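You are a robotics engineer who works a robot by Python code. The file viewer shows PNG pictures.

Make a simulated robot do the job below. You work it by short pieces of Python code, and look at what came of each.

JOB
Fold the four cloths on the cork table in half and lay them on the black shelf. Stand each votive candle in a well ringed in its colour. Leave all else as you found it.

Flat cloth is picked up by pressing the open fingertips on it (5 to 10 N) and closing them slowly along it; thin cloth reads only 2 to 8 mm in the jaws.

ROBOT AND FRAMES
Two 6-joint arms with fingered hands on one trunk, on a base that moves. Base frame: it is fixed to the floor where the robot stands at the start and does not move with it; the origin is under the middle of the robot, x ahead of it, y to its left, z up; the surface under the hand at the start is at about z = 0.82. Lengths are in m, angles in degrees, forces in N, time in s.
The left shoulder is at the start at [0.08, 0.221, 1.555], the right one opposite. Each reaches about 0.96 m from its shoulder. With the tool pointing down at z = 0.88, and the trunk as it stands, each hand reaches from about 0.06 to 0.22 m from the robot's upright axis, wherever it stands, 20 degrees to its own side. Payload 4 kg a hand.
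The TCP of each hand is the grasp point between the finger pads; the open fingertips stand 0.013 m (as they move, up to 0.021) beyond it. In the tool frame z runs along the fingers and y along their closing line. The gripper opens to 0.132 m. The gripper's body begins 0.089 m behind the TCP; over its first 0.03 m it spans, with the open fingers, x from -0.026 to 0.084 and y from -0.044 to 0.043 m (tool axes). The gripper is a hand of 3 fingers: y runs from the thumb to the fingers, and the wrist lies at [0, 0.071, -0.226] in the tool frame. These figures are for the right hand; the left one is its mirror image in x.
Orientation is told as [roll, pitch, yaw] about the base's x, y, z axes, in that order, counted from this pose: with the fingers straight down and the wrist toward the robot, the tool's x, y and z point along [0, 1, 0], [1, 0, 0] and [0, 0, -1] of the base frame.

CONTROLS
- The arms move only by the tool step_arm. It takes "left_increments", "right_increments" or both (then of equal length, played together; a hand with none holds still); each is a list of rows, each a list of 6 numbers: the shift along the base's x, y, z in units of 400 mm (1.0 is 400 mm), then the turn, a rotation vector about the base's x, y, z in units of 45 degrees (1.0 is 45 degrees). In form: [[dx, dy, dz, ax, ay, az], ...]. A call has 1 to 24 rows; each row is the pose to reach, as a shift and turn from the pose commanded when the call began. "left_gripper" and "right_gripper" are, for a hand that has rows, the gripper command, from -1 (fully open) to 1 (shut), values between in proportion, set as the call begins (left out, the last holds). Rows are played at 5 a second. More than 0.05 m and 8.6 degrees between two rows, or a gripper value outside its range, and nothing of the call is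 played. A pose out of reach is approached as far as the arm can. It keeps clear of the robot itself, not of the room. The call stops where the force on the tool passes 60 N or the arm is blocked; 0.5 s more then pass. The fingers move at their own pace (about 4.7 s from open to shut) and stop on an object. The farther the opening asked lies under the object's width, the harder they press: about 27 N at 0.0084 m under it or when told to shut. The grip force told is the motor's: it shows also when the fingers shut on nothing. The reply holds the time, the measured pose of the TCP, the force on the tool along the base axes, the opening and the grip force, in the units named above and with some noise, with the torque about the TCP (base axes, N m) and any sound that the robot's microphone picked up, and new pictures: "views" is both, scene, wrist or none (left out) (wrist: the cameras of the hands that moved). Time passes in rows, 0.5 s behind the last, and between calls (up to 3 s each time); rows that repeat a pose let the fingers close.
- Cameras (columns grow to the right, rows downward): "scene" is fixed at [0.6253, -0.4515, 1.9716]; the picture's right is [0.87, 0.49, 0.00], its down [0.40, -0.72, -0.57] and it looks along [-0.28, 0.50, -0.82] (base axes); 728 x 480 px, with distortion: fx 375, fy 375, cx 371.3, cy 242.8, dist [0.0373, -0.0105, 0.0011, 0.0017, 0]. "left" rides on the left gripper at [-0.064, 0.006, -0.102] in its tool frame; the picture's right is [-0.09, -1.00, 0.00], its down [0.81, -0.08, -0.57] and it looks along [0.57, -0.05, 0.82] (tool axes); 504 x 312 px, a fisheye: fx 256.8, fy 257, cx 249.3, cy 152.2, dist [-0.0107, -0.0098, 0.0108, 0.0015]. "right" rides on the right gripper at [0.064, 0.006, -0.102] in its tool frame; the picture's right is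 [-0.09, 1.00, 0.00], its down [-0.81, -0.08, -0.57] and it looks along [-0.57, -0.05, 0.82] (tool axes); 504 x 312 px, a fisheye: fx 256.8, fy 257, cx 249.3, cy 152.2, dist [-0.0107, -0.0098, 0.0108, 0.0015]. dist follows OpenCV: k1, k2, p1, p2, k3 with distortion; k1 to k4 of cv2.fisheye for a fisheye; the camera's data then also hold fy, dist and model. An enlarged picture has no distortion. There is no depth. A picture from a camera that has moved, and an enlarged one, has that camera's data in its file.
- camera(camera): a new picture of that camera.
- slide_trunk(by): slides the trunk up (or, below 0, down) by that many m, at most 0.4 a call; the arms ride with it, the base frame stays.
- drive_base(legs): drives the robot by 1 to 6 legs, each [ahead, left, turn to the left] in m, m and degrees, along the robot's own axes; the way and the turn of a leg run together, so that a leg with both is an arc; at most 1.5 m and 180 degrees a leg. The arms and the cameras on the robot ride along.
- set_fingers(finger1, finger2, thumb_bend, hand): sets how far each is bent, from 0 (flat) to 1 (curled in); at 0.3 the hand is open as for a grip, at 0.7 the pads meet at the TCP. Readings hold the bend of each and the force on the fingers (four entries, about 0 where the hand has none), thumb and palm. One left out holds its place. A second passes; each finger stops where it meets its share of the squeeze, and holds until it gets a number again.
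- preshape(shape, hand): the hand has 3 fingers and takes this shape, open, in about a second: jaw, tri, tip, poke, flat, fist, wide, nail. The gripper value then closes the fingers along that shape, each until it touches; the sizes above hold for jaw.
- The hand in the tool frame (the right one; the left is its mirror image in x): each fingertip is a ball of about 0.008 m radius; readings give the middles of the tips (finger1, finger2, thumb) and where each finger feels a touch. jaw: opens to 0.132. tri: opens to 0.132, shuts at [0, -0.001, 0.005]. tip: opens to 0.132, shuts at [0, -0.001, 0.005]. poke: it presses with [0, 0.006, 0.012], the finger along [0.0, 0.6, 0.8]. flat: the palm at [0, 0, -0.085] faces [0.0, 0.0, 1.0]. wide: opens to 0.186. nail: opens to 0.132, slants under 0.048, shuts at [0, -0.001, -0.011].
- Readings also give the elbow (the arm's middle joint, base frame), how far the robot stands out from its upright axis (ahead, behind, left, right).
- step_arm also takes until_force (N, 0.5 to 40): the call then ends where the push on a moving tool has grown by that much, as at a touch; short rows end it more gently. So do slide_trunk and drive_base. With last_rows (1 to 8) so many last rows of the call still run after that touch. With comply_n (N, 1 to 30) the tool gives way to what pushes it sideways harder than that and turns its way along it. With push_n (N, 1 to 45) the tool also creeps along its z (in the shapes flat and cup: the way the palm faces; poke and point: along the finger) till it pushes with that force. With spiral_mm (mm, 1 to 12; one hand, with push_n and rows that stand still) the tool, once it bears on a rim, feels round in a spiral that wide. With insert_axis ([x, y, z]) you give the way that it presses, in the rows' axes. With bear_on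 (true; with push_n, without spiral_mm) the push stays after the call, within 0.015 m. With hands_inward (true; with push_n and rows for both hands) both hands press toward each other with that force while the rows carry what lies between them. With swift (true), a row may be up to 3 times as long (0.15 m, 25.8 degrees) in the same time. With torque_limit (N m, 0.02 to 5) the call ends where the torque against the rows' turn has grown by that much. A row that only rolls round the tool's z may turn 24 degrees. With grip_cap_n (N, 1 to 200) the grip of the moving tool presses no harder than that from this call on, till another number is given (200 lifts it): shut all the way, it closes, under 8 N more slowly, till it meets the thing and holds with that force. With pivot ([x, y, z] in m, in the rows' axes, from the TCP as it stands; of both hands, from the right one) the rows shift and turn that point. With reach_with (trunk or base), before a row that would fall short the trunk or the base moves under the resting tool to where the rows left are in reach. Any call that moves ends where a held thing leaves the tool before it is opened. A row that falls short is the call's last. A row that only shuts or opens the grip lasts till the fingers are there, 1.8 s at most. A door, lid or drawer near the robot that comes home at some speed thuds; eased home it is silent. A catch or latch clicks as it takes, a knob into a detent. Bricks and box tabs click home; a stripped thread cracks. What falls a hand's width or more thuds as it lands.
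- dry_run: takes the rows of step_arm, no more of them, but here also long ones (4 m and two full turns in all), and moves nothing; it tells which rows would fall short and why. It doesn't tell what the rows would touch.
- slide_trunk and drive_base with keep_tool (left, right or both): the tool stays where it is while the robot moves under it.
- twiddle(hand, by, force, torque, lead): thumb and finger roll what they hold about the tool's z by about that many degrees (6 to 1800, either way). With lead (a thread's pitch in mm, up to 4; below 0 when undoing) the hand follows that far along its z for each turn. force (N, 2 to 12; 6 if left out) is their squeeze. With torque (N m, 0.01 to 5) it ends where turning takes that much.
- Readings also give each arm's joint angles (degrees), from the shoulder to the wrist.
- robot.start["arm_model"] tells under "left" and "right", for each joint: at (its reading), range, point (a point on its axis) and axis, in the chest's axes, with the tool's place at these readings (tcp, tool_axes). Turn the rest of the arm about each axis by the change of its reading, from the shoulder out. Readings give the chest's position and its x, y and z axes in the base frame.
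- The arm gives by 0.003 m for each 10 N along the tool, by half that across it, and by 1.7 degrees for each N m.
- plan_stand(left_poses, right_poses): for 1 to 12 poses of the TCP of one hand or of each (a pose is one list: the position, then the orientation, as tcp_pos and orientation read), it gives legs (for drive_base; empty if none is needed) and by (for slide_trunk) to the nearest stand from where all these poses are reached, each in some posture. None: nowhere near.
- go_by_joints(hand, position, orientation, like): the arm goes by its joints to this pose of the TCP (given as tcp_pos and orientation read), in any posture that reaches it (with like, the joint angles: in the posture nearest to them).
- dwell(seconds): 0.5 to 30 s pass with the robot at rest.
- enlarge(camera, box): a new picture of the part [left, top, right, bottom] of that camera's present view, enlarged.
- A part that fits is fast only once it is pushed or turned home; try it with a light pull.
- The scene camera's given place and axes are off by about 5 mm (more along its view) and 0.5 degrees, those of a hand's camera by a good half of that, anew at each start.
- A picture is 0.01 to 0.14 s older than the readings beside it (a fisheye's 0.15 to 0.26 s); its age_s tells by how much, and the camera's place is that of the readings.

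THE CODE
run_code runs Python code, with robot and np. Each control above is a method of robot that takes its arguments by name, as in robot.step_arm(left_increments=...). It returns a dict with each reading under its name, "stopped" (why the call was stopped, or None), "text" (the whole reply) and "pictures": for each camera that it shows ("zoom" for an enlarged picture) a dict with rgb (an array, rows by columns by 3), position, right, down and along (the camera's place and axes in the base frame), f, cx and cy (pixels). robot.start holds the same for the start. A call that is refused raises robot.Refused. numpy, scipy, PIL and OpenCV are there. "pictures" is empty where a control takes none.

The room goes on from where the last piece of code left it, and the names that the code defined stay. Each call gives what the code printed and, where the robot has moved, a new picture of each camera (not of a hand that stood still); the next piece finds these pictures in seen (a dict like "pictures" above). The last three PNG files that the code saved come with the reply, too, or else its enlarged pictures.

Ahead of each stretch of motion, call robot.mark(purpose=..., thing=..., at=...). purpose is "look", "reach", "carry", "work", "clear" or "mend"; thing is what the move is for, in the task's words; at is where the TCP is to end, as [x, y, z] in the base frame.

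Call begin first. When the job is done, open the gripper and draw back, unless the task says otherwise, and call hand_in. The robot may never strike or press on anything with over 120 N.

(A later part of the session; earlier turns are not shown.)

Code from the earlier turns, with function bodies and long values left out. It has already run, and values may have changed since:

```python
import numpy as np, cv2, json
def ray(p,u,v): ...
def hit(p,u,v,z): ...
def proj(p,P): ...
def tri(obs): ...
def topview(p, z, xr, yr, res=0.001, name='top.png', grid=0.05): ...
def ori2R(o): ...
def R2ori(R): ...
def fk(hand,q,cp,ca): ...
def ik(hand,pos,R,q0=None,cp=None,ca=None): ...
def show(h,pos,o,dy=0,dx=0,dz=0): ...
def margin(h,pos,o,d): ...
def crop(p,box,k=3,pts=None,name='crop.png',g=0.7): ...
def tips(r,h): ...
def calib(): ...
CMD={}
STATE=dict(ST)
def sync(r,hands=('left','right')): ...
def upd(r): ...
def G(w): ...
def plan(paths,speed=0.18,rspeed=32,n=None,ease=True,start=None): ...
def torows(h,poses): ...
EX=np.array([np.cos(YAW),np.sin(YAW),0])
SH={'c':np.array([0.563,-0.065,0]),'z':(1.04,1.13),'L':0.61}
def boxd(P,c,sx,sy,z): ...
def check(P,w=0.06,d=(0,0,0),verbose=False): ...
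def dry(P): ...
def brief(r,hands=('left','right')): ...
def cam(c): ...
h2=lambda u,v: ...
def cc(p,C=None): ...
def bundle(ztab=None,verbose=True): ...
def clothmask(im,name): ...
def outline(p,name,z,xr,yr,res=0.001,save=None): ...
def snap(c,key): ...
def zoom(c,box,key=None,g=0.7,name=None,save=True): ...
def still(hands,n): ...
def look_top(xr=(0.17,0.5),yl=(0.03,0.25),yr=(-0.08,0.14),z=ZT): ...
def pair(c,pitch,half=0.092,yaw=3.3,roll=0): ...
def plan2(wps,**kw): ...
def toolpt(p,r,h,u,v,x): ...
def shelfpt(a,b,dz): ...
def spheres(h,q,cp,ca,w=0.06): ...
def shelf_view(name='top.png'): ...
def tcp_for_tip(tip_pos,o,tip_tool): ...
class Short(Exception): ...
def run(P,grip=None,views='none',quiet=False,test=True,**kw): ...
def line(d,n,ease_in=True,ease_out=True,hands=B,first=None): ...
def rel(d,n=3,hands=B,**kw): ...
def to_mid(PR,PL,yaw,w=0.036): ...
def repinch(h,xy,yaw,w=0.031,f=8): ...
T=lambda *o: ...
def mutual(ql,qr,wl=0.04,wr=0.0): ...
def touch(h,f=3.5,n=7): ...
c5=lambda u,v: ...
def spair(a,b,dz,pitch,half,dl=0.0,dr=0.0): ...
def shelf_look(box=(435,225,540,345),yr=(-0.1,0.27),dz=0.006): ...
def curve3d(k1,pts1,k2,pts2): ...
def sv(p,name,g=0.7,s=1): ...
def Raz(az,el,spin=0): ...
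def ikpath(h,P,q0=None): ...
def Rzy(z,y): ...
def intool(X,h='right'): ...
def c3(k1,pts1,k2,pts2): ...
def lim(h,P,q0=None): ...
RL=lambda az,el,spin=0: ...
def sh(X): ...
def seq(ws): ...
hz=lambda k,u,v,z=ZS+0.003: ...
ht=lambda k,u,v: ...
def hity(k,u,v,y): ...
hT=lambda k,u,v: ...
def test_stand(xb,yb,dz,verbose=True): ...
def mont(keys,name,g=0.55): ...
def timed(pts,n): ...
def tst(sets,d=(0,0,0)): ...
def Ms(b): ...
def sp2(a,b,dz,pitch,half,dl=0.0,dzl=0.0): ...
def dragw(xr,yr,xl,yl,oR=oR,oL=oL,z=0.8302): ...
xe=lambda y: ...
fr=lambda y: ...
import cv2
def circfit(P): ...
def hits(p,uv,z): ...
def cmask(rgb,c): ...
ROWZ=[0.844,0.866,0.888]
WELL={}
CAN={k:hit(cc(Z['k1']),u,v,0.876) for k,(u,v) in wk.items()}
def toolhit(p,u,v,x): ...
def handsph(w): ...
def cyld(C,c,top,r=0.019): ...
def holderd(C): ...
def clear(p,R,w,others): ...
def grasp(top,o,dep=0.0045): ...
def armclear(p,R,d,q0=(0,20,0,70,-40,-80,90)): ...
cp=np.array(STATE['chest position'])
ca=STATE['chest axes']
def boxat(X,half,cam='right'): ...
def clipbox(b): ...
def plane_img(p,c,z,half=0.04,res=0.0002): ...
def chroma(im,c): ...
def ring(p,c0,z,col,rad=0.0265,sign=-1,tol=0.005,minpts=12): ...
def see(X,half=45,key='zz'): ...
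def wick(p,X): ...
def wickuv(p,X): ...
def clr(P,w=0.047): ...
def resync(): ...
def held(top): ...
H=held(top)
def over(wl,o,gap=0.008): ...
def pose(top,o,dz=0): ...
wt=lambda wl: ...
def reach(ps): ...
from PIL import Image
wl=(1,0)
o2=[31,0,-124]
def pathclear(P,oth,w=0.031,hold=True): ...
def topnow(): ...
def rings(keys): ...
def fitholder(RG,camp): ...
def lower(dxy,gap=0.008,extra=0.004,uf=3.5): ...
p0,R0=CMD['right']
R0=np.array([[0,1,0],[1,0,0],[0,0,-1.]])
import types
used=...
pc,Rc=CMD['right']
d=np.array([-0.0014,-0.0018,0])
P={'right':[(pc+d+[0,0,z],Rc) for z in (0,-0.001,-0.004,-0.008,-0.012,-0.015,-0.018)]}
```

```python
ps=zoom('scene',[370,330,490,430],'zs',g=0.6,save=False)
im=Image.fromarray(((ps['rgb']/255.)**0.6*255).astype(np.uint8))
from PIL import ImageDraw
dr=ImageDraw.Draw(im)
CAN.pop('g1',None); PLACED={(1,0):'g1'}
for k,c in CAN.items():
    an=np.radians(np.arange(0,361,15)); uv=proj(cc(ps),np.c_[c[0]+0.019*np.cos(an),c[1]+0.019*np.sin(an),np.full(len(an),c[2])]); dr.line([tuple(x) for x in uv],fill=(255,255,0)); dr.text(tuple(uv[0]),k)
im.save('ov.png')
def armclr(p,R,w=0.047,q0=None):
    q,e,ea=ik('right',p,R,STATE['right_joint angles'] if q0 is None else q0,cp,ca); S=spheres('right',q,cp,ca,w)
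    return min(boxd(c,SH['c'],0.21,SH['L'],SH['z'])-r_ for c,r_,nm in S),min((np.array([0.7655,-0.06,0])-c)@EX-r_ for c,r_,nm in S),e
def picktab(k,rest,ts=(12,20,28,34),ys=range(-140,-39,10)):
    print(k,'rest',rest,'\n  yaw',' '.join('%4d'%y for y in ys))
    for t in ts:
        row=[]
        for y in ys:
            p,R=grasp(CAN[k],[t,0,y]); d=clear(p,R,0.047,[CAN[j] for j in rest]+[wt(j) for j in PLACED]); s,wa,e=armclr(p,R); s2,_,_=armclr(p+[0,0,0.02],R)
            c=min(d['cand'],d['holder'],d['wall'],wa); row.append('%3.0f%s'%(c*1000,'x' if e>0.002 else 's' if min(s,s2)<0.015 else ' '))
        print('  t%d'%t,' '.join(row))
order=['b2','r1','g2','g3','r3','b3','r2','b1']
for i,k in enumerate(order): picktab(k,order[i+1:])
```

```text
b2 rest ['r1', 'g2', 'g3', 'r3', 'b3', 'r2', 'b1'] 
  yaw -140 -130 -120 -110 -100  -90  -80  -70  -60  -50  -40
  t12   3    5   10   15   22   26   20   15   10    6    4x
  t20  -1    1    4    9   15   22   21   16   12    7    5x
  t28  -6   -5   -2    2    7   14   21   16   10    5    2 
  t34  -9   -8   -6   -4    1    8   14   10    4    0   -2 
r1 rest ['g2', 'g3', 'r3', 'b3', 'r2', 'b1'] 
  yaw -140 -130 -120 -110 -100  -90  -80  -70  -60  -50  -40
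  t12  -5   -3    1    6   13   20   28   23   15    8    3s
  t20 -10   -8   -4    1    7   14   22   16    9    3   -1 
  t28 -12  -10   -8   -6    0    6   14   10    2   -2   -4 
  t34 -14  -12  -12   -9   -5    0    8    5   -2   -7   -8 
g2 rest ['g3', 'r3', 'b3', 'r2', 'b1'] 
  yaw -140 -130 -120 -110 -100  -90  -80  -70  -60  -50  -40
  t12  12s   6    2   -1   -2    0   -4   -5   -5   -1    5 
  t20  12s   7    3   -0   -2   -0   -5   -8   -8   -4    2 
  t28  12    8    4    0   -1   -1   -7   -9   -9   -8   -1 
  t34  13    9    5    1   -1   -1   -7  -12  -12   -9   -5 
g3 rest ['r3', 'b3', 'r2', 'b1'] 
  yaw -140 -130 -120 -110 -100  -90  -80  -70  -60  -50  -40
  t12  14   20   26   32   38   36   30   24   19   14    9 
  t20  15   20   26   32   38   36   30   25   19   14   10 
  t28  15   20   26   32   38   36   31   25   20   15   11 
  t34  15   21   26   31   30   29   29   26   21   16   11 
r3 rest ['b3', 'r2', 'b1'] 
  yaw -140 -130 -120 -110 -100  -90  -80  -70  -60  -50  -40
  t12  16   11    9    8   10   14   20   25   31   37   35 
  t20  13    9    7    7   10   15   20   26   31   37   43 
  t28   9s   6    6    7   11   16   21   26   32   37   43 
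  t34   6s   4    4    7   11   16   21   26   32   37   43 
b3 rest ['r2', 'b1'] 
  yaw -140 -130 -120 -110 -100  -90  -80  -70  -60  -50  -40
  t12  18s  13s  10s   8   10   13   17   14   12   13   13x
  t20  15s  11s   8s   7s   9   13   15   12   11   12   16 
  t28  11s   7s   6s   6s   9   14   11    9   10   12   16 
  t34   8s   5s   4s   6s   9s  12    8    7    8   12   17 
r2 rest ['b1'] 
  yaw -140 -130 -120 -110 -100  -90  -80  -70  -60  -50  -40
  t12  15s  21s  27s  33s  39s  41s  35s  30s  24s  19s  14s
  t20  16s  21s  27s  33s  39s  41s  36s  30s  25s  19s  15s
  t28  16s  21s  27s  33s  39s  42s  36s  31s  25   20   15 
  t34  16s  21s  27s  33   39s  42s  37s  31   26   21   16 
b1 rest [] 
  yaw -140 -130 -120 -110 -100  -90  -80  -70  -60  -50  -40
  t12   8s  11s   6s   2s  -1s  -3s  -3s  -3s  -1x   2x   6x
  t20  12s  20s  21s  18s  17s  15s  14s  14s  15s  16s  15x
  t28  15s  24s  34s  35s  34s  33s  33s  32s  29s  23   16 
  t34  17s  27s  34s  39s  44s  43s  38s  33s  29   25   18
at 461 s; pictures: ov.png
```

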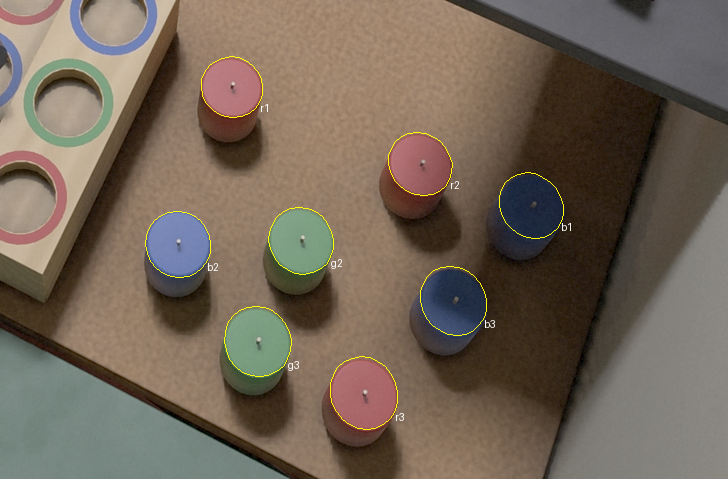

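```python
tp=topnow(); pz=see(tp,55,'zz'); print(tp,'cam',pz['position'],'disc',ring(pz,tp,tp[2]-0.002,'g',rad=0.019,tol=0.003),'wick',wick(pz,tp))
RG=rings([(2,0),(2,1),(2,2),(1,1),(0,0),(0,1),(0,2)]); W2=fitholder(RG,np.array(pz['position'])); print(W2[wl])
for i in range(4):
    q=snap('right','t'); print(np.round(q['position'],4),np.round(q['along'],4),q.get('age_s'))
order=['b2','r3','g3','b3','r1','r2','g2','b1']
for i,k in enumerate(order[:6]): picktab(k,order[i+1:],ts=(14,22,28))
print('well (0,0)')
for t in (18,22,26):
    row=[]
    for y in (-136,-132,-128,-124,-120):
        p,R=grasp(wt((0,0))+[0,0,0.003],[t,0,y]); d=clear(p,R,0.043,[wt((1,0))+[0,0,0.003]]); ok=['every row is in reach' in x for x in reach([pose(wt((0,0)),[t,0,y]),pose(wt((0,0)),[t,0,y],0.06)])]
        row.append((y,round(d['cand']*1000),round(d['holder']*1000),ok))
    print(t,row)
```

```text
[ 0.3827 -0.2136  0.9014] cam [ 0.38   -0.2179  1.0161] disc (array([ 0.3829, -0.2138]), np.float64(0.01950117734522523), 31) wick (array([ 0.3826, -0.2126]), 194)
(2, 0) r [1.4 0.8] r 27.3 62
(2, 1) g [1.7 1.8] r 27.3 65
(2, 2) b [1.7 3. ] r 27.2 67
(1, 1) b [0.2 2.2] r 27.4 53
(0, 0) b [-1.1  1.3] r 27.4 55
(0, 1) r [-0.9  2.2] r 27.4 60
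(0, 2) g [-1.4  3.5] r 27.3 62
holder fit dxy [0.2 0.8] rot -0.32 dz 2.8 rms 0.28
[ 0.3815 -0.213   0.8688]
[ 0.38   -0.2179  1.0161] [-0.0297  0.0864 -0.9958] 0.246
[ 0.38   -0.2179  1.0161] [-0.0297  0.0864 -0.9958] 0.246
[ 0.38   -0.2179  1.0161] [-0.0297  0.0864 -0.9958] 0.246
[ 0.38   -0.2179  1.0161] [-0.0297  0.0864 -0.9958] 0.246
b2 rest ['r3', 'g3', 'b3', 'r1', 'r2', 'g2', 'b1'] 
  yaw -140 -130 -120 -110 -100  -90  -80  -70  -60  -50  -40
  t14   2    4    9   14   20   26   21   16   11    7    4x
  t22  -2   -0    3    7   13   20   21   16   12    8    5 
  t28  -6   -5   -2    2    7   14   21   16   10    5    2 
r3 rest ['g3', 'b3', 'r1', 'r2', 'g2', 'b1'] 
  yaw -140 -130 -120 -110 -100  -90  -80  -70  -60  -50  -40
  t14  -2    4    8    8   10   14   20   25   21   20   15 
  t22  -5    1    7    7   10   15   21   22   19   18   12 
  t28  -8s  -1    5    7   11   16   21   18   17   16    9 
g3 rest ['b3', 'r1', 'r2', 'g2', 'b1'] 
  yaw -140 -130 -120 -110 -100  -90  -80  -70  -60  -50  -40
  t14  19   12    6    1   -1   -2   -1    3    8   14   20 
  t22  16   10    4   -1   -3   -4   -1    4    9   14   20 
  t28  13    7    1   -3   -5   -4   -1    4    9   15   20 
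b3 rest ['r1', 'r2', 'g2', 'b1'] 
  yaw -140 -130 -120 -110 -100  -90  -80  -70  -60  -50  -40
  t14  18s  13s   9s   8    9   13   17   13   12   13   15 
  t22  14s  10s   7s   7s   9   13   14   11   11   12   16 
  t28  11s   7s   6s   6s   9   14   11    9   10   12   16 
r1 rest ['r2', 'g2', 'b1'] 
  yaw -140 -130 -120 -110 -100  -90  -80  -70  -60  -50  -40
  t14  -6   -4   -0    5   11   19   27   21   13    7    2s
  t22 -11   -8   -4   -1    5   12   20   15    7    2   -2 
  t28 -12  -10   -8   -6    0    6   14   10    2   -2   -4 
r2 rest ['g2', 'b1'] 
  yaw -140 -130 -120 -110 -100  -90  -80  -70  -60  -50  -40
  t14  15s  18s  19s  15s  14s  15s  19s  25s  24s  19s  14s
  t22  16s  18s  18s  14s  12s  12s  15s  20s  25s  20   15 
  t28  16s  18s  18s  14s  10s   9s  12s  16s  23   20   15 
well (0,0)
18 [(-136, 17, 1, [True, True]), (-132, 19, 2, [True, True]), (-128, 21, 4, [True, True]), (-124, 23, 5, [True, True]), (-120, 26, 7, [False, False])]
22 [(-136, 17, 1, [True, True]), (-132, 19, 2, [True, True]), (-128, 21, 3, [True, True]), (-124, 23, 5, [True, True]), (-120, 26, 7, [False, False])]
26 [(-136, 17, 0, [True, True]), (-132, 19, 2, [True, True]), (-128, 21, 3, [True, True]), (-124, 23, 5, [True, True]), (-120, 26, 6, [True, True])]
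at 461 s; pictures: scene, 1166_zoom.png, 1168_zoom.png, 1170_zoom.png
```

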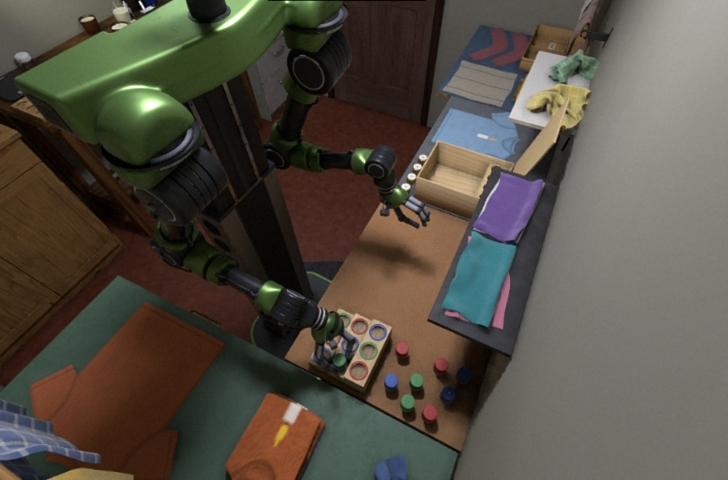

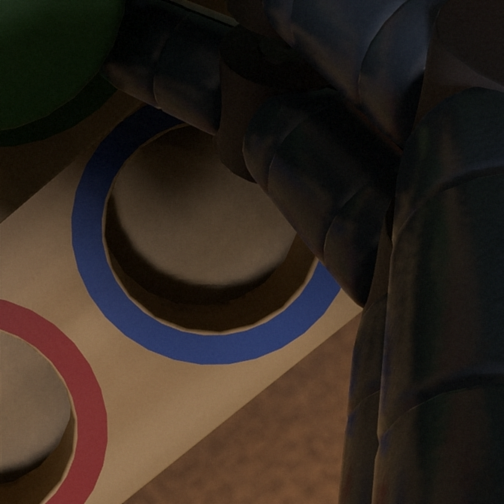

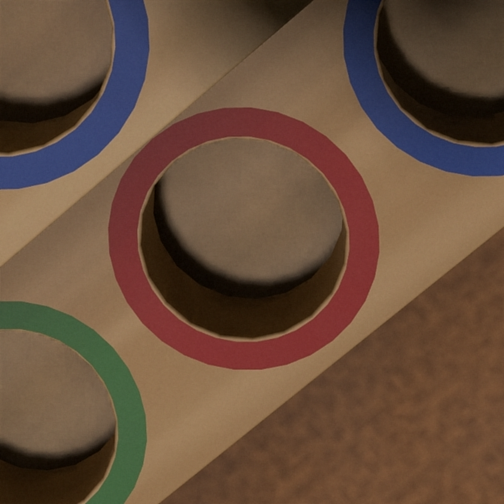

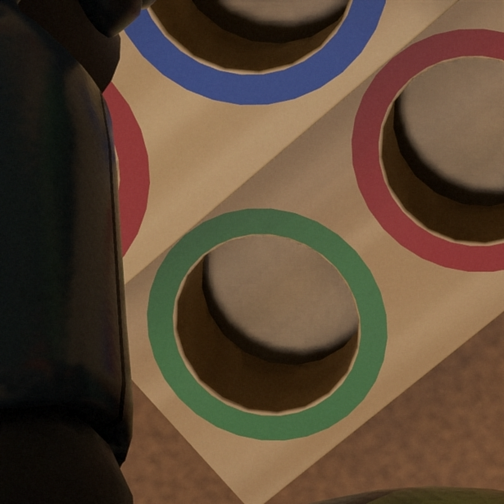

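```python
for k in WELL: WELL[k]=(WELL[k][0],W2[k].copy())
ROWZ=[z+0.003 for z in ROWZ]; TOPZ=0.871
wt=lambda w_: WELL[w_][1]+[0,0,0.032]
def over(w_,o,gap=0.008): return WELL[w_][1]+[0,0,0.047+gap]-ori2R(o)@H
WO=0.043
def others(skip=()): return [CAN[j]+[0,0,0.003] for j in CAN if j not in skip]+[wt(j) for j in PLACED if j not in skip]
def goplan(k,o,via,up=0.045,speed=0.2):
    pc,Rc=CMD['right']; pg,Rg=grasp(CAN[k]+[-0.001,0,0],o); pe=pg+[0,0,0.028]
    P=plan({'right':[(pc+[0,0,0.022],Rc),(pc+[0,0,up],Rc)]+[(np.array(a,float),b) for a,b in via]+[(pe+[0,0,0.022],o),(pe,o)]},speed=speed,rspeed=36)
    P['right']=[CMD['right']]*2+P['right']; clr(P,WO); pathclear(P,others(),WO,hold=False); pathclear({'right':P['right'][6:]},others(),WO,hold=False); return P,pg
k='b2'; o=[22,0,-98]
P,pg=goplan(k,o,[((0.46,-0.198,0.955),[26,0,-111])])
def release_go(P,k,pg,name,prev):
    robot.mark(purpose='clear',thing=prev+' votive candle',at=P['right'][5][0].round(3).tolist())
    run({'right':P['right'][:6]},grip=G(WO),quiet=True)
    robot.mark(purpose='reach',thing=name+' votive candle',at=pg.round(3).tolist())
    return run({'right':P['right'][6:]})
for p_,R_ in P['right']: print(p_.round(3),R2ori(R_).round(0))
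```

```text
shelf (np.float64(0.1), 'palm') wall 0.2 q5 81.0 elbow 102.0 130.0
{'holder': (0.0035, 0), 'wall': (0.2001, 8), 'table': (0.0535, 9), 'cand': (0.0026, 0)} 10
{'holder': (0.025, 3), 'wall': (0.2001, 2), 'table': (0.0535, 3), 'cand': (0.0082, 3)} 4
[ 0.381 -0.212  0.895] [  31.    0. -124.]
[ 0.381 -0.212  0.895] [  31.    0. -124.]
[ 0.381 -0.212  0.908] [  31.    0. -124.]
[ 0.381 -0.212  0.938] [  31.    0. -124.]
[ 0.404 -0.208  0.95 ] [  29.    0. -120.]
[ 0.45  -0.2    0.955] [  27.    0. -113.]
[ 0.49  -0.192  0.948] [  24.   -0. -106.]
[ 0.526 -0.184  0.926] [ 22.  -0. -99.]
[ 0.531 -0.182  0.906] [ 22.   0. -98.]
[ 0.531 -0.182  0.892] [ 22.   0. -98.]
at 461 s; pictures: none, as the robot has not moved
```

```python
def release_go(P,pg,name,prev):
    robot.mark(purpose='clear',thing=prev+' votive candle',at=CMD['right'][0].round(3).tolist())
    run({'right':P['right'][:1]},grip=G(WO))
    robot.mark(purpose='reach',thing=name+' votive candle',at=pg.round(3).tolist())
    return run({'right':P['right'][2:]})
r=release_go(P,pg,'blue','green')
ps=zoom('scene',[305,310,445,410],'zs',g=0.6)
```

```text
t 461.9 stopped None
  right [0.38, -0.2109, 0.8956] [30.9, 0.2, -123.7] F [-1.5, -1.0, 0.7] w 0.0405 gf 0.1 ff [0.0, 0.0, 0.0, 0.0, 0.1, 0.1] | cmd [ 0.3809 -0.2116  0.8952]
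t 464.7 stopped None
  right [0.5303, -0.1818, 0.8919] [22.1, -0.3, -98.5] F [-1.3, -1.5, 1.1] w 0.0405 gf 0.1 ff [0.1, 0.0, 0.0, 0.0, 0.0, 0.0] | cmd [ 0.5315 -0.1825  0.8916]
at 465 s; pictures: scene, right, zs.png
```

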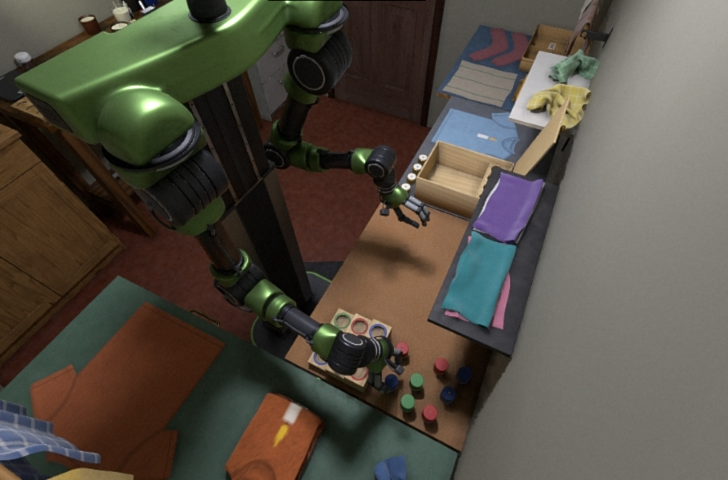

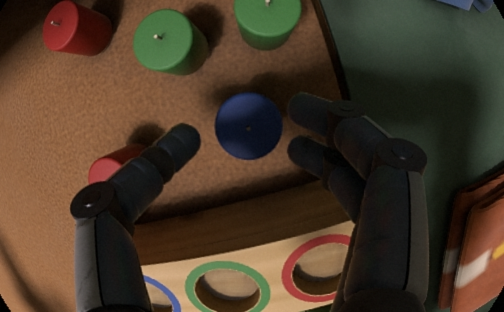

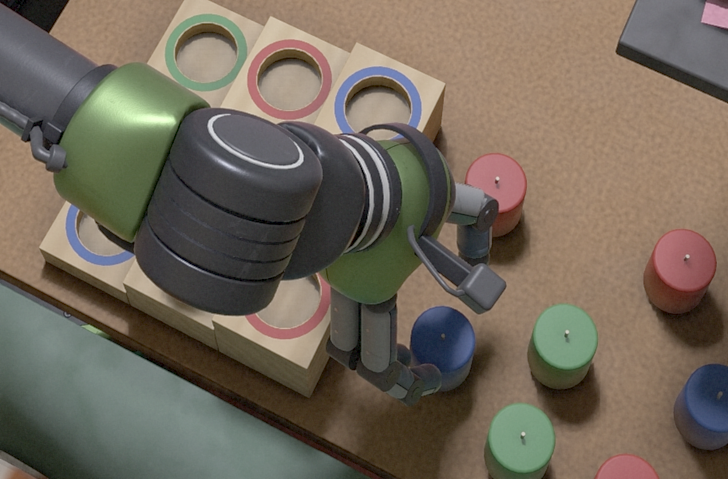

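```python
def camtcp(p):
    # TCP pose that belongs to this picture's camera data
    p0=snap('right','t'); Rc_=np.array([p0['right'],p0['down'],p0['along']],float).T
    Ct=np.array([[-0.09,1,0],[-0.81,-0.08,-0.57],[-0.57,-0.05,0.82]]).T
    R=ori2R(STATE['right_orientation']); return np.array(p0['position'])-R@[0.064,0.006,-0.102],R
def meas(k):
    X=np.r_[CAN[k][:2],TOPZ]; p=see(X,55,'zz'); w_,n=wick(p,X); c,rr,m=ring(p,np.r_[w_,TOPZ],TOPZ-0.002,k[0],rad=0.019,tol=0.003)
    print(k,'wick',w_.round(4),n,'disc',c.round(4),'r %.4f'%rr,m,'scene',CAN[k][:2].round(4)); return w_,n,c,m
def pick(k,o):
    global H
    w_,n,c,m=meas(k); assert 100<n<400 and np.linalg.norm(w_-CAN[k][:2])<0.005
    xy=(w_+c)/2 if (m>40 and np.linalg.norm(w_-c)<0.0015) else w_
    pg,Rg=grasp(np.r_[xy,0.868],o); now,_=camtcp(None); pc,Rc=CMD['right']; d=pg-now; print('shift',(d*1000).round(1))
    Pd={'right':[(pc+np.r_[d[:2]*a,d[2]*b],Rc) for a,b in ((0.7,0.15),(1,0.45),(1,0.8),(1,1))]}
    r=run(Pd); assert not r['stopped']
    r=run(still(['right'],2),grip=1,grip_cap_n=8)
    for _ in range(2):
        if r['right_gripper_force']<6: r=run(still(['right'],2))
    return r
r=pick('b2',o)
```

```text
b2 wick [ 0.5365 -0.1789] 1345 disc [ 0.5331 -0.1839] r 0.0189 90 scene [ 0.534  -0.1839]
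Traceback (most recent call last):
  File "code254", line 20, in <module>
    r=pick('b2',o)
  File "code254", line 11, in pick
    w_,n,c,m=meas(k); assert 100<n<400 and np.linalg.norm(w_-CAN[k][:2])<0.005
                             ^^^^^^^^^^^^^^^^^^^^^^^^^^^^^^^^^^^^^^^^^^^^^^^^^
AssertionError
at 465 s; pictures: 1213_zoom.png
```

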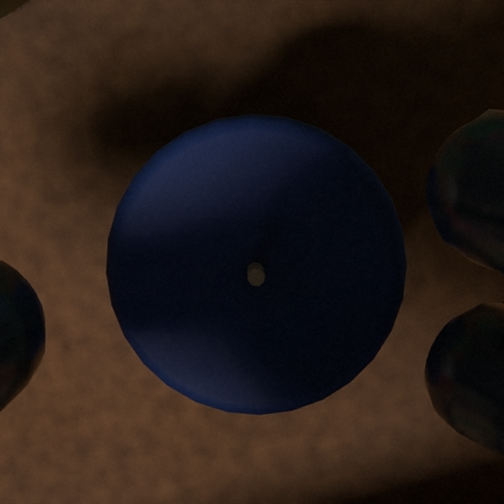

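```python
def wick(p,X):
    im,g=plane_img(p,X,X[2]+0.008,half=0.009,res=0.0001); f=np.log(im.astype(float).min(2)*0.5+im.astype(float).mean(2)*0.5+8)
    v=cv2.GaussianBlur(f,(0,0),6)-cv2.GaussianBlur(f,(0,0),18); v[:15]=v[-15:]=0; v[:,:15]=v[:,-15:]=0
    i0,j0=np.unravel_index(v.argmax(),v.shape); I,J=np.indices(v.shape); m=(v>0.6*v.max())&(np.hypot(I-i0,J-j0)<18)
    i,j=np.nonzero(m); return np.array([X[0]+g[i].mean(),X[1]+g[j].mean()]),int(m.sum())
def top_xy(X,col,tag=''):
    p=see(X,55,'zz'); w_,n=wick(p,X); c,rr,m=ring(p,X,X[2]-0.002,col,rad=0.019,tol=0.004)
    print(tag,'wick',w_.round(4),n,'disc',c.round(4),'r %.4f'%rr,m,'expected',np.round(X[:2],4))
    good=m>45 and abs(rr-0.019)<0.0008
    if good: return c
    assert 80<n<450 and np.linalg.norm(w_-X[:2])<0.005; return w_
def pick(k,o):
    xy=top_xy(np.r_[CAN[k][:2]+[-0.001,0],TOPZ],k[0],k); assert np.linalg.norm(xy-CAN[k][:2])<0.005
    pg,Rg=grasp(np.r_[xy,0.868],o); now,_=camtcp(None); pc,Rc=CMD['right']; d=pg-now; print('shift',(d*1000).round(1))
    Pd={'right':[(pc+np.r_[d[:2]*a,d[2]*b],Rc) for a,b in ((0.7,0.15),(1,0.45),(1,0.8),(1,1))]}
    r=run(Pd); assert not r['stopped']
    r=run(still(['right'],2),grip=1,grip_cap_n=8)
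    for _ in range(2):
        if r['right_gripper_force']<6: r=run(still(['right'],2))
    return r
r=pick('b2',o)
```

```text
b2 wick [ 0.5336 -0.1843] 242 disc [ 0.5332 -0.1839] r 0.0189 90 expected [ 0.533  -0.1839]
shift [  0.9  -1.2 -28.7]
t 465.9 stopped None
  right [0.5312, -0.1832, 0.8631] [22.1, -0.3, -98.5] F [-1.0, -0.9, 0.8] w 0.0405 gf 0.2 ff [0.0, 0.0, 0.1, 0.1, 0.0, 0.0] | cmd [ 0.5324 -0.1836  0.8629]
t 467.0 stopped None
  right [0.5311, -0.1832, 0.8628] [22.1, -0.3, -98.5] F [-0.9, -0.8, 0.8] w 0.0316 gf 8.4 ff [4.6, 3.3, 0.1, 0.0, 8.1, 0.1] | cmd [ 0.5324 -0.1836  0.8629]
at 467 s; pictures: scene, right, 1215_zoom.png
```

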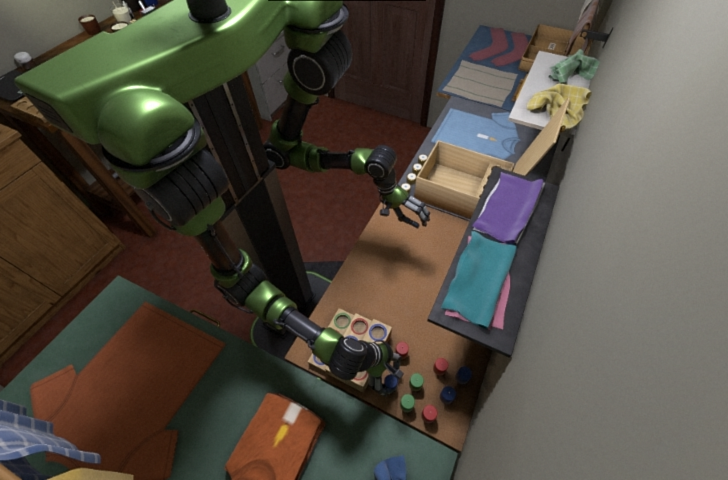

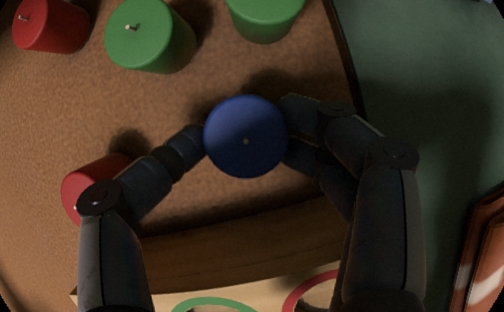

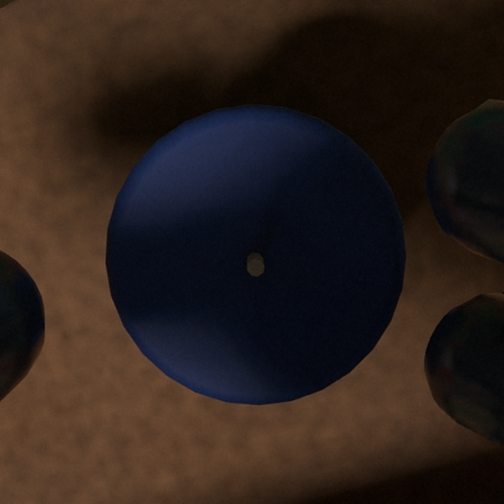

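```python
def setH(k):
    global H
    now,R=camtcp(None); X=now+R@[0,0.001,0]; X=np.r_[(now+R@[0,0.0012,0.0045])[:2],TOPZ]; xy=top_xy(X,k[0],k); H=(np.r_[xy,TOPZ]-now)@R; print('H',H.round(4))
    return CMD['right'][0]-now
def carryplan(k,w_,o,o2,via,up=0.03,zin=0.045,speed=0.18,gap=0.007):
    bias=setH(k); pc,Rc=CMD['right']; pe=over(w_,o2,gap)+bias
    P=plan({'right':[(pc+[0,0,up],Rc)]+[(np.array(a,float),b) for a,b in via]+[(pe+[0,0,zin],o2),(pe+[0,0,0.015],o2),(pe,o2)]},speed=speed,rspeed=34)
    D={'right':[]}
    for (a,Ra),(b,Rb) in zip([CMD['right']]+P['right'][:-1],P['right']): D['right']+=[((a+b)/2,Rb),(b,Rb)]
    clr(P,0.031); pathclear(D,others([k]),0.031); print(robot.dry_run(right_increments=torows('right',P['right']))['text'].split('\n')[0][:250]); return P,pe
k='b2'; wl=(0,0); o2=[22,0,-127]
P,pe=carryplan(k,wl,o,o2,[((0.527,-0.184,0.935),[22,0,-102]),((0.46,-0.193,0.972),[22,0,-112]),((0.37,-0.208,0.975),[22,0,-124])],zin=0.055)
for p_,R_ in P['right']: print(p_.round(3),R2ori(R_).round(0))
```

```text
b2 wick [ 0.5333 -0.1853] 250 disc [ 0.533  -0.1846] r 0.0190 68 expected [ 0.5331 -0.184 ]
H [ 0.0044  0.0018 -0.0064]
shelf (np.float64(0.094), 'palm') wall 0.199 q5 81.0 elbow 99.0 138.0
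{'holder': (0.0162, 23), 'wall': (0.1993, 0), 'table': (0.0309, 0), 'cand': (0.022, 22), 'c_hold': (0.0063, 23), 'c_cand': (0.0211, 18)} 24
every row is in reach
[ 0.532 -0.184  0.875] [ 22.   0. -98.]
[ 0.532 -0.184  0.902] [ 22.   0. -98.]
[ 0.527 -0.184  0.935] [  22.    0. -102.]
[ 0.503 -0.187  0.958] [  22.    0. -106.]
[ 0.466 -0.192  0.971] [  22.    0. -111.]
[ 0.433 -0.197  0.974] [  22.    0. -116.]
[ 0.397 -0.204  0.975] [  22.    0. -121.]
[ 0.363 -0.209  0.974] [  22.    0. -124.]
[ 0.326 -0.214  0.959] [  22.    0. -127.]
[ 0.32  -0.215  0.931] [  22.    0. -127.]
[ 0.32  -0.215  0.905] [  22.    0. -127.]
[ 0.32  -0.215  0.893] [  22.    0. -127.]
at 467 s; pictures: scene, 1224_zoom.png
```

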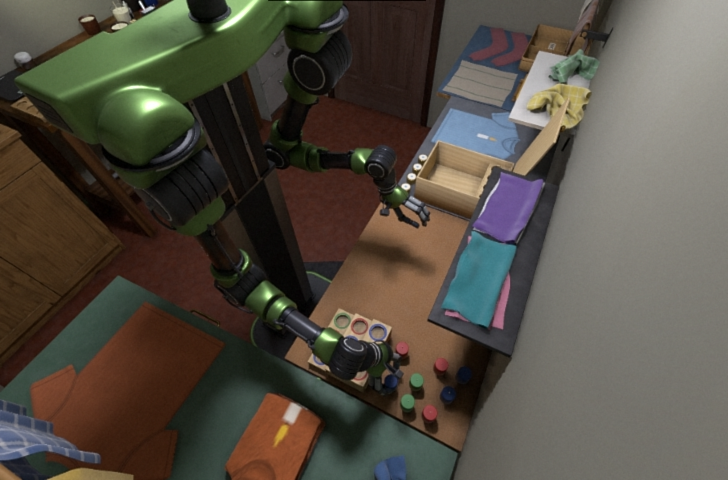

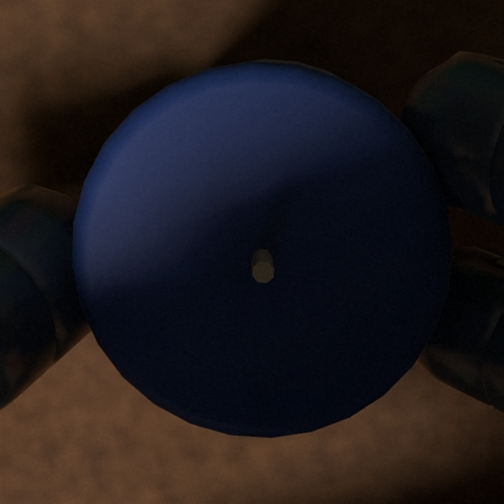

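```python
NAME={'b':'blue','r':'red','g':'green'}
def carry(k,P,pe):
    robot.mark(purpose='carry',thing=NAME[k[0]]+' votive candle',at=(pe-[0,0,0.019]).round(3).tolist()); return run(P)
r=carry(k,P,pe)
sv(snap('right','a'),'a.png',0.7,2)
```

```text
t 470.7 stopped None
  right [0.318, -0.2147, 0.8927] [22.0, -0.1, -127.1] F [-0.9, -0.9, 0.4] w 0.0316 gf 7.7 ff [4.4, 3.2, 0.0, 0.1, 7.9, 0.1] | cmd [ 0.3195 -0.2149  0.8927]
at 471 s; pictures: scene, right, a.png
```

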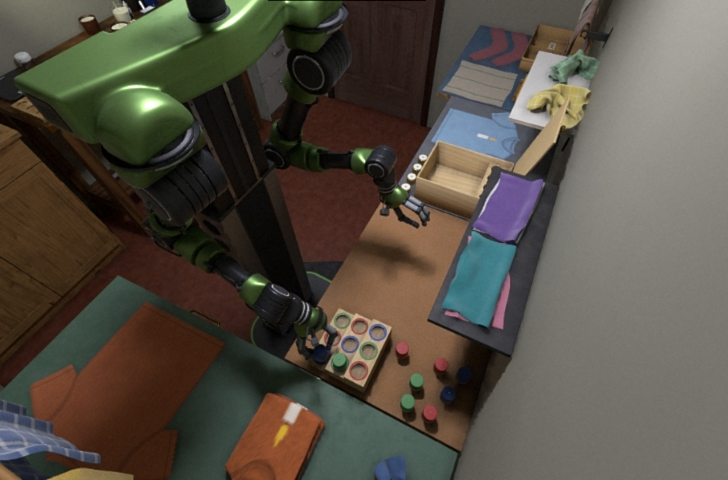

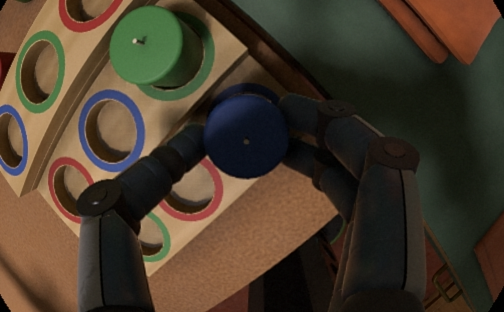

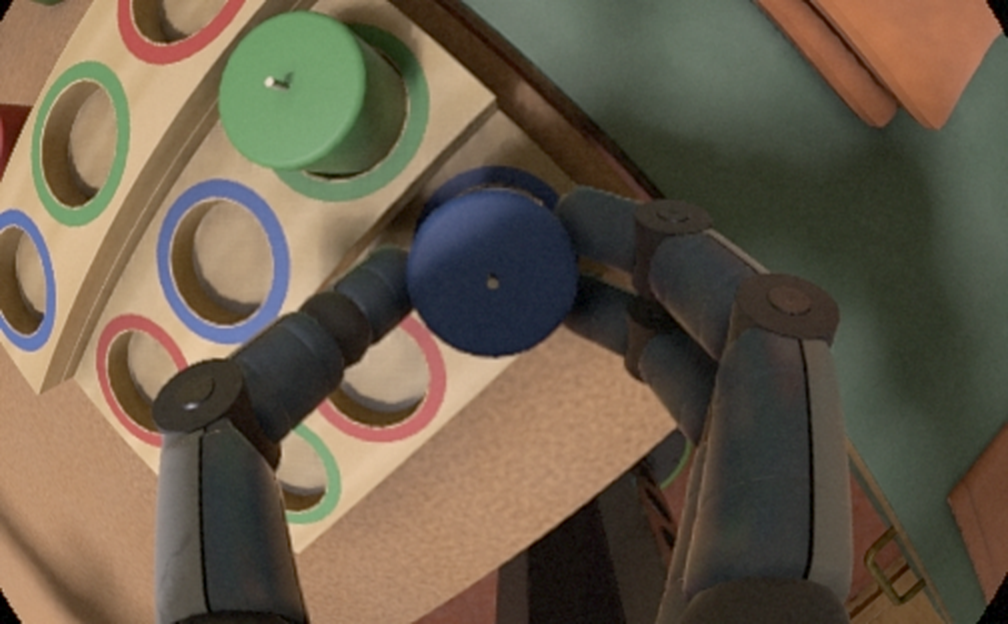

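```python
def align(k,w_,keys=None):
    now,R=camtcp(None); X=now+R@H; p0=snap('right','a'); RG={}
    for j in (keys or WELL):
        col,c=WELL[j]; u,v=proj(cc(p0),c)[0]
        if not(15<u<489 and 15<v<297): continue
        try:
            xy,rr,n=ring(see(c,62,'zr'),c,c[2],col,rad=0.0268,tol=0.004); ok=n>=28 and abs(rr-0.0268)<0.0007
            print(j,col,((xy-c[:2])*1000).round(1),'r %.1f'%(rr*1000),n,'' if ok else 'unused')
            if ok: RG[j]=(xy,rr,n)
        except Exception as e: print(j,'fail',e)
    Wn=fitholder(RG,np.array(p0['position'])) if len(RG)>=2 else None
    xy=top_xy(X,k[0],k)
    tgt=Wn[w_][:2] if Wn else (RG[w_][0] if w_ in RG else WELL[w_][1][:2])
    print('correction mm',((tgt-xy)*1000).round(1),'gap %.4f'%(X[2]-0.047-WELL[w_][1][2])); return tgt-xy,X[2]-0.047-WELL[w_][1][2]
dxy,gap=align(k,wl)
ps=zoom('scene',[300,335,350,375],'zs',g=0.55)
```

```text
(0, 0) b [0.  1.1] r 26.9 38 
(0, 1) r [-0.3  0.7] r 26.9 51 
(0, 2) g [-0.9  0.7] r 26.9 39 
(1, 0) g [-0.5  1.1] r 26.7 59 
(1, 1) b [-0.4  0.6] r 26.7 84 
(1, 2) r [-0.7  0.2] r 26.7 64 
(2, 1) g [-1.   0.5] r 26.4 90 
holder fit dxy [-0.3  1.2] rot 0.09 dz -0.8 rms 0.22
b2 wick [ 0.3187 -0.2174] 273 disc [ 0.3187 -0.2166] r 0.0190 64 expected [ 0.3187 -0.2165]
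correction mm [0.1 1.4] gap 0.0071
at 471 s; pictures: zs.png
```

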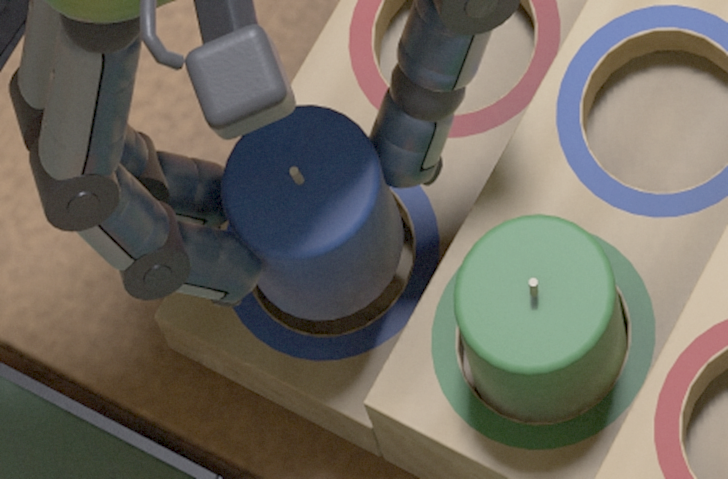

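```python
def lower(dxy,gap,w_,extra=0.004,uf=4):
    pc,Rc=CMD['right']; d=np.r_[dxy,0]; zs=[-0.002]; z=-0.002; D=gap+0.012+extra
    while z>-D+1e-6: z=max(z-0.0045,-D); zs.append(z)
    r=run({'right':[(pc+d+[0,0,z],Rc) for z in zs]},until_force=uf); dep=WELL[w_][1][2]-(topnow()[2]-0.047); print('depth in well %.4f'%dep); return r,dep
r,dep=lower(dxy*0.8,gap,wl)
ps=zoom('scene',[300,335,350,375],'zs',g=0.55)
```

```text
t 472.7 stopped stopped in row 6 (right hand): the force on the tool changed by as much as was asked; the commanded pose now lies on the row's line, as far along as the tool got
  right [0.3193, -0.214, 0.8739] [22.0, -0.1, -127.2] F [-0.2, -0.6, 1.3] w 0.0315 gf 7.7 ff [4.5, 3.5, 0.1, 0.0, 8.0, 0.1] | cmd [ 0.3193 -0.214   0.8739]
depth in well 0.0123
at 473 s; pictures: scene, right, zs.png
```

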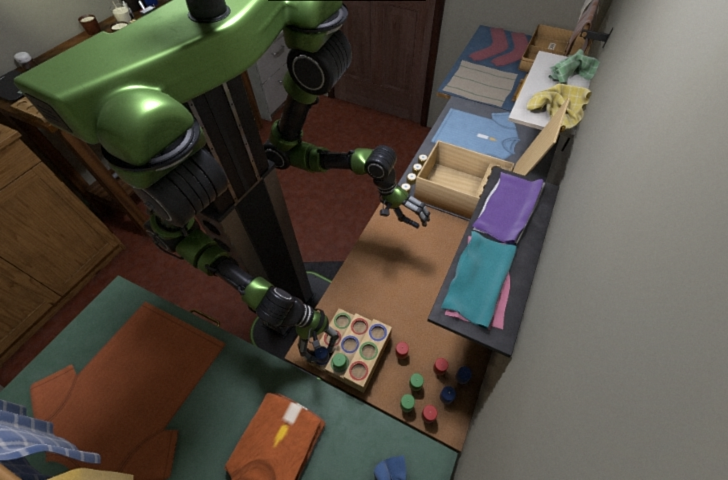

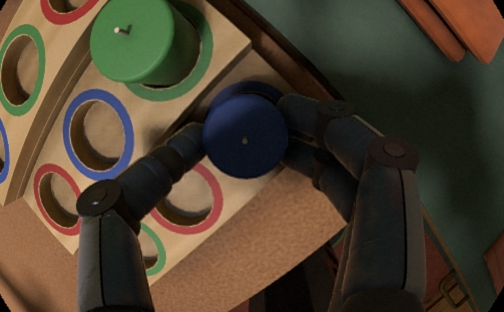

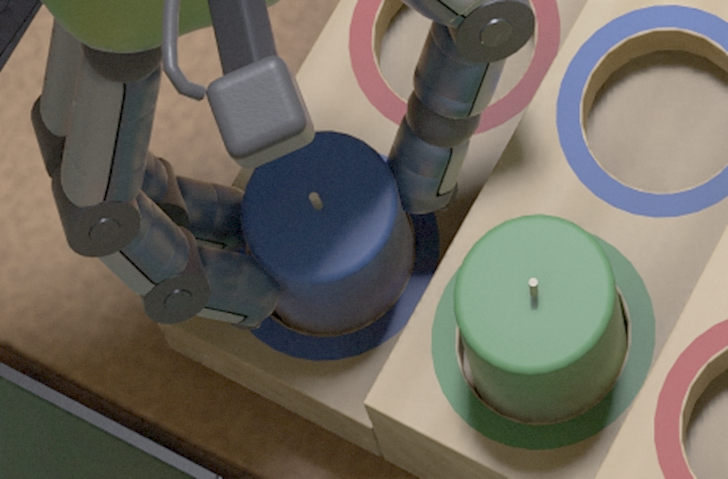

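```python
def minclr(Pl,oth,w,hold):
    out=[]
    for (a,Ra),(b,Rb) in zip(Pl[:-1],Pl[1:]):
        for p_,R_ in (((a+b)/2,Rb),(b,Rb)):
            d=clear(p_,R_,w,oth); out.append(min(d['cand'],d['holder']))
    return np.round(np.array(out)*1000).astype(int)
def done(k,w_): CAN.pop(k); PLACED[w_]=k
done('b2',(0,0))
k='r3'; o=[18,0,-92]
P,pg=goplan(k,o,[((0.37,-0.213,0.955),[21,0,-121]),((0.52,-0.208,0.955),[19,0,-105])],up=0.05)
m=minclr(P['right'],others([k,(0,0)]),WO,False); print(m); assert m.min()>=1 and m[8:].min()>10
r=release_go(P,pg,'red','blue')
```

```text
shelf (np.float64(0.086), 'palm') wall 0.063 q5 88.0 elbow 72.0 135.0
{'holder': (0.0019, 0), 'wall': (0.0635, 13), 'table': (0.0358, 0), 'cand': (0.002, 0)} 15
{'holder': (0.0472, 1), 'wall': (0.0635, 7), 'table': (0.0551, 8), 'cand': (0.0094, 8)} 9
[ 2  2  5 10 21 24 27 35 37 39 34 36 42 47 47 47 51 60 73 64 53 49 47 47 41 34 29 24]
t 473.8 stopped None
  right [0.3188, -0.2139, 0.8739] [22.0, -0.1, -127.2] F [-0.5, -0.9, 0.9] w 0.0415 gf 0.0 ff [0.1, 0.0, 0.1, 0.0, 0.0, 0.0] | cmd [ 0.3193 -0.214   0.8739]
t 477.8 stopped None
  right [0.6594, -0.2029, 0.8929] [18.0, 0.0, -91.9] F [-0.8, -0.7, 0.5] w 0.0417 gf 0.1 ff [0.1, 0.1, 0.0, 0.0, 0.1, 0.0] | cmd [ 0.6599 -0.2031  0.8925]
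at 478 s; pictures: scene, right
```

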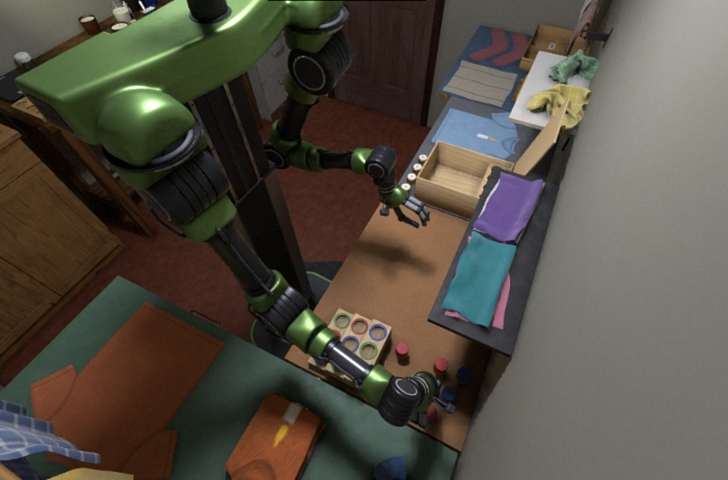

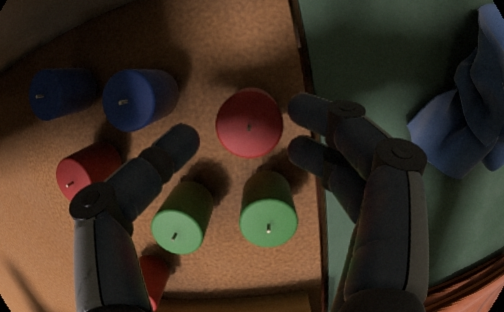

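```python
r=pick(k,o)
```

```text
r3 wick [ 0.6612 -0.2051] 188 disc [ 0.6614 -0.205 ] r 0.0190 87 expected [ 0.6612 -0.2044]
shift [  0.   -1.2 -28.9]
t 479.1 stopped None
  right [0.659, -0.204, 0.864] [18.0, 0.0, -91.9] F [-0.4, -0.6, 1.0] w 0.0417 gf 0.1 ff [0.0, 0.0, 0.1, 0.1, 0.0, 0.0] | cmd [ 0.6599 -0.2043  0.8637]
t 480.3 stopped None
  right [0.6588, -0.204, 0.8636] [18.0, 0.0, -91.9] F [-0.5, -0.5, 0.8] w 0.0313 gf 7.4 ff [4.6, 3.4, 0.0, 0.0, 8.0, 0.0] | cmd [ 0.6599 -0.2043  0.8637]
at 480 s; pictures: scene, right, 1260_zoom.png
```

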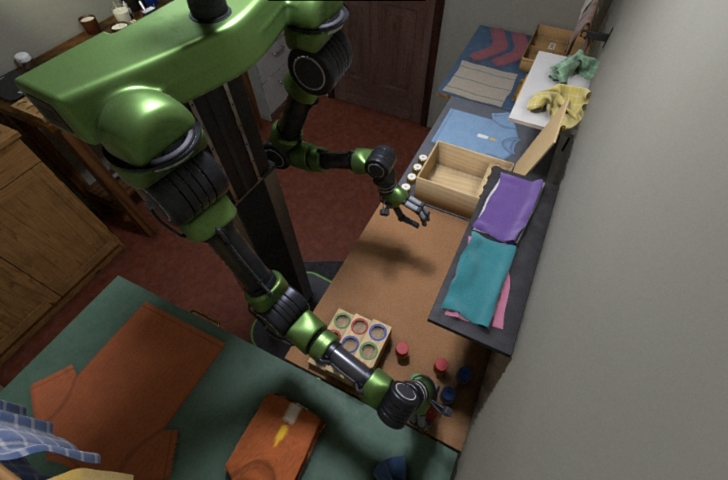

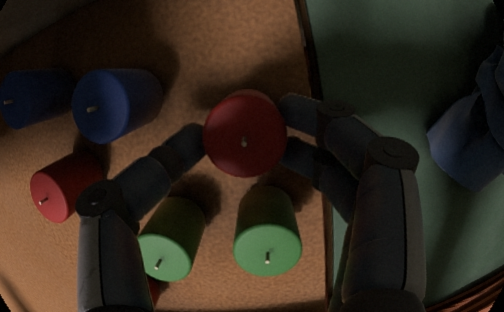

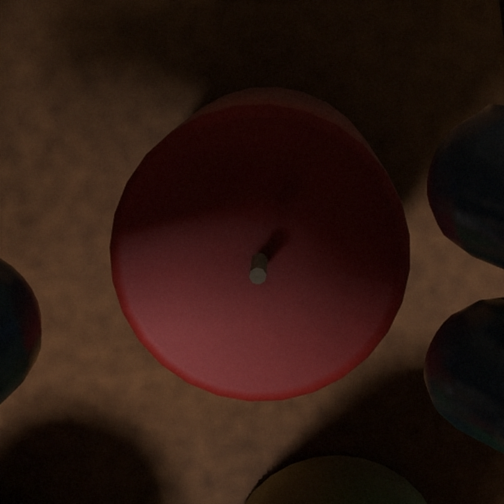

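```python
def bestyaw(w_,t,ys=range(-136,-95,3)):
    res=[]
    for y in ys:
        p_=WELL[w_][1]+[0,0,0.035]-ori2R([t,0,y])@H; d=clear(p_,ori2R([t,0,y]),0.0415,[wt(j)+[0,0,0.003] for j in PLACED]); res.append((min(d['cand'],d['holder'],0.012),y))
    print([(y,round(c*1000,1)) for c,y in res]); return max(res)[1]
wl=(0,1); setH(k); o2=[18,0,bestyaw(wl,18)]; print(o2)
P,pe=carryplan(k,wl,o,o2,[((0.652,-0.203,0.94),[18,0,-94]),((0.52,-0.178,0.968),[18,0,-106]),((0.375,-0.158,0.962),[18,0,o2[2]+3])],up=0.04,zin=0.045)
```

```text
r3 wick [ 0.6615 -0.2051] 286 disc [ 0.6611 -0.2047] r 0.0190 79 expected [ 0.6607 -0.2048]
H [ 0.0038  0.0011 -0.006 ]
[(-136, np.float64(-0.0)), (-133, np.float64(1.1)), (-130, np.float64(2.2)), (-127, np.float64(3.4)), (-124, np.float64(4.6)), (-121, np.float64(4.1)), (-118, np.float64(2.8)), (-115, np.float64(1.6)), (-112, np.float64(0.5)), (-109, np.float64(-0.4)), (-106, np.float64(-1.1)), (-103, np.float64(-1.6)), (-100, np.float64(-1.8)), (-97, np.float64(-1.9))]
[18, 0, -124]
r3 wick [ 0.6615 -0.2051] 288 disc [ 0.6611 -0.2047] r 0.0190 74 expected [ 0.6607 -0.2048]
H [ 0.0038  0.0011 -0.006 ]
shelf (np.float64(0.065), 'palm') wall 0.063 q5 88.0 elbow 68.0 136.0
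{'holder': (0.0176, 31), 'wall': (0.0635, 0), 'table': (0.0321, 0), 'cand': (0.015, 31), 'c_hold': (0.0064, 31), 'c_cand': (0.0235, 28)} 32
every row is in reach
at 480 s; pictures: scene, 1269_zoom.png, 1272_zoom.png
```

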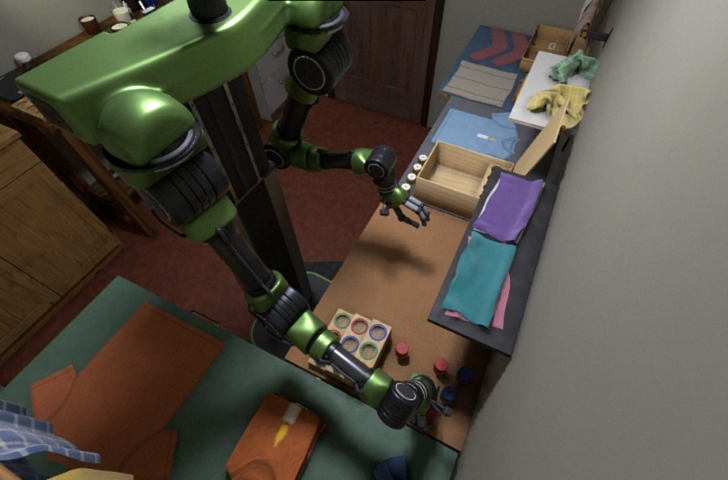

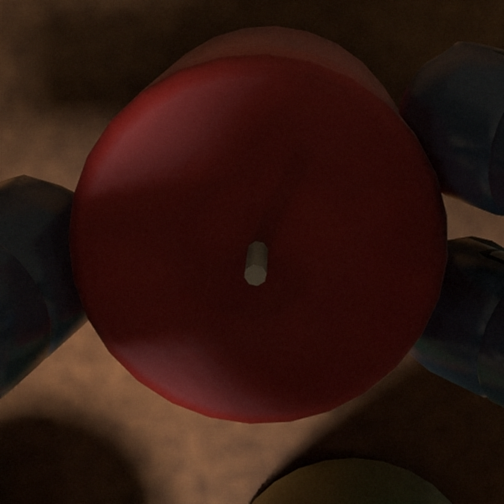

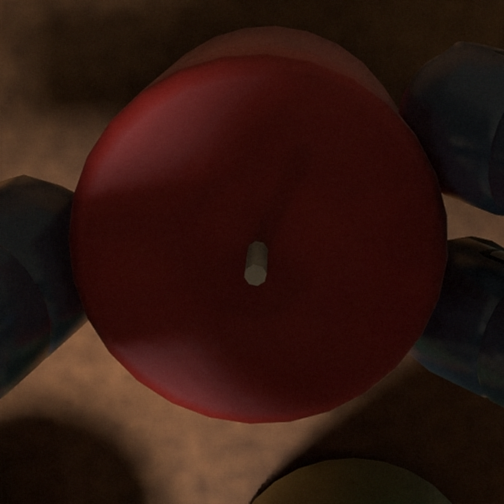

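```python
r=carry(k,P,pe)
```

```text
t 484.8 stopped None
  right [0.3148, -0.1526, 0.8936] [18.0, -0.1, -123.7] F [-0.8, -1.2, 0.2] w 0.0308 gf 8.2 ff [4.6, 3.3, 0.0, 0.1, 7.8, 0.0] | cmd [ 0.3156 -0.1529  0.8935]
at 485 s; pictures: scene, right
```

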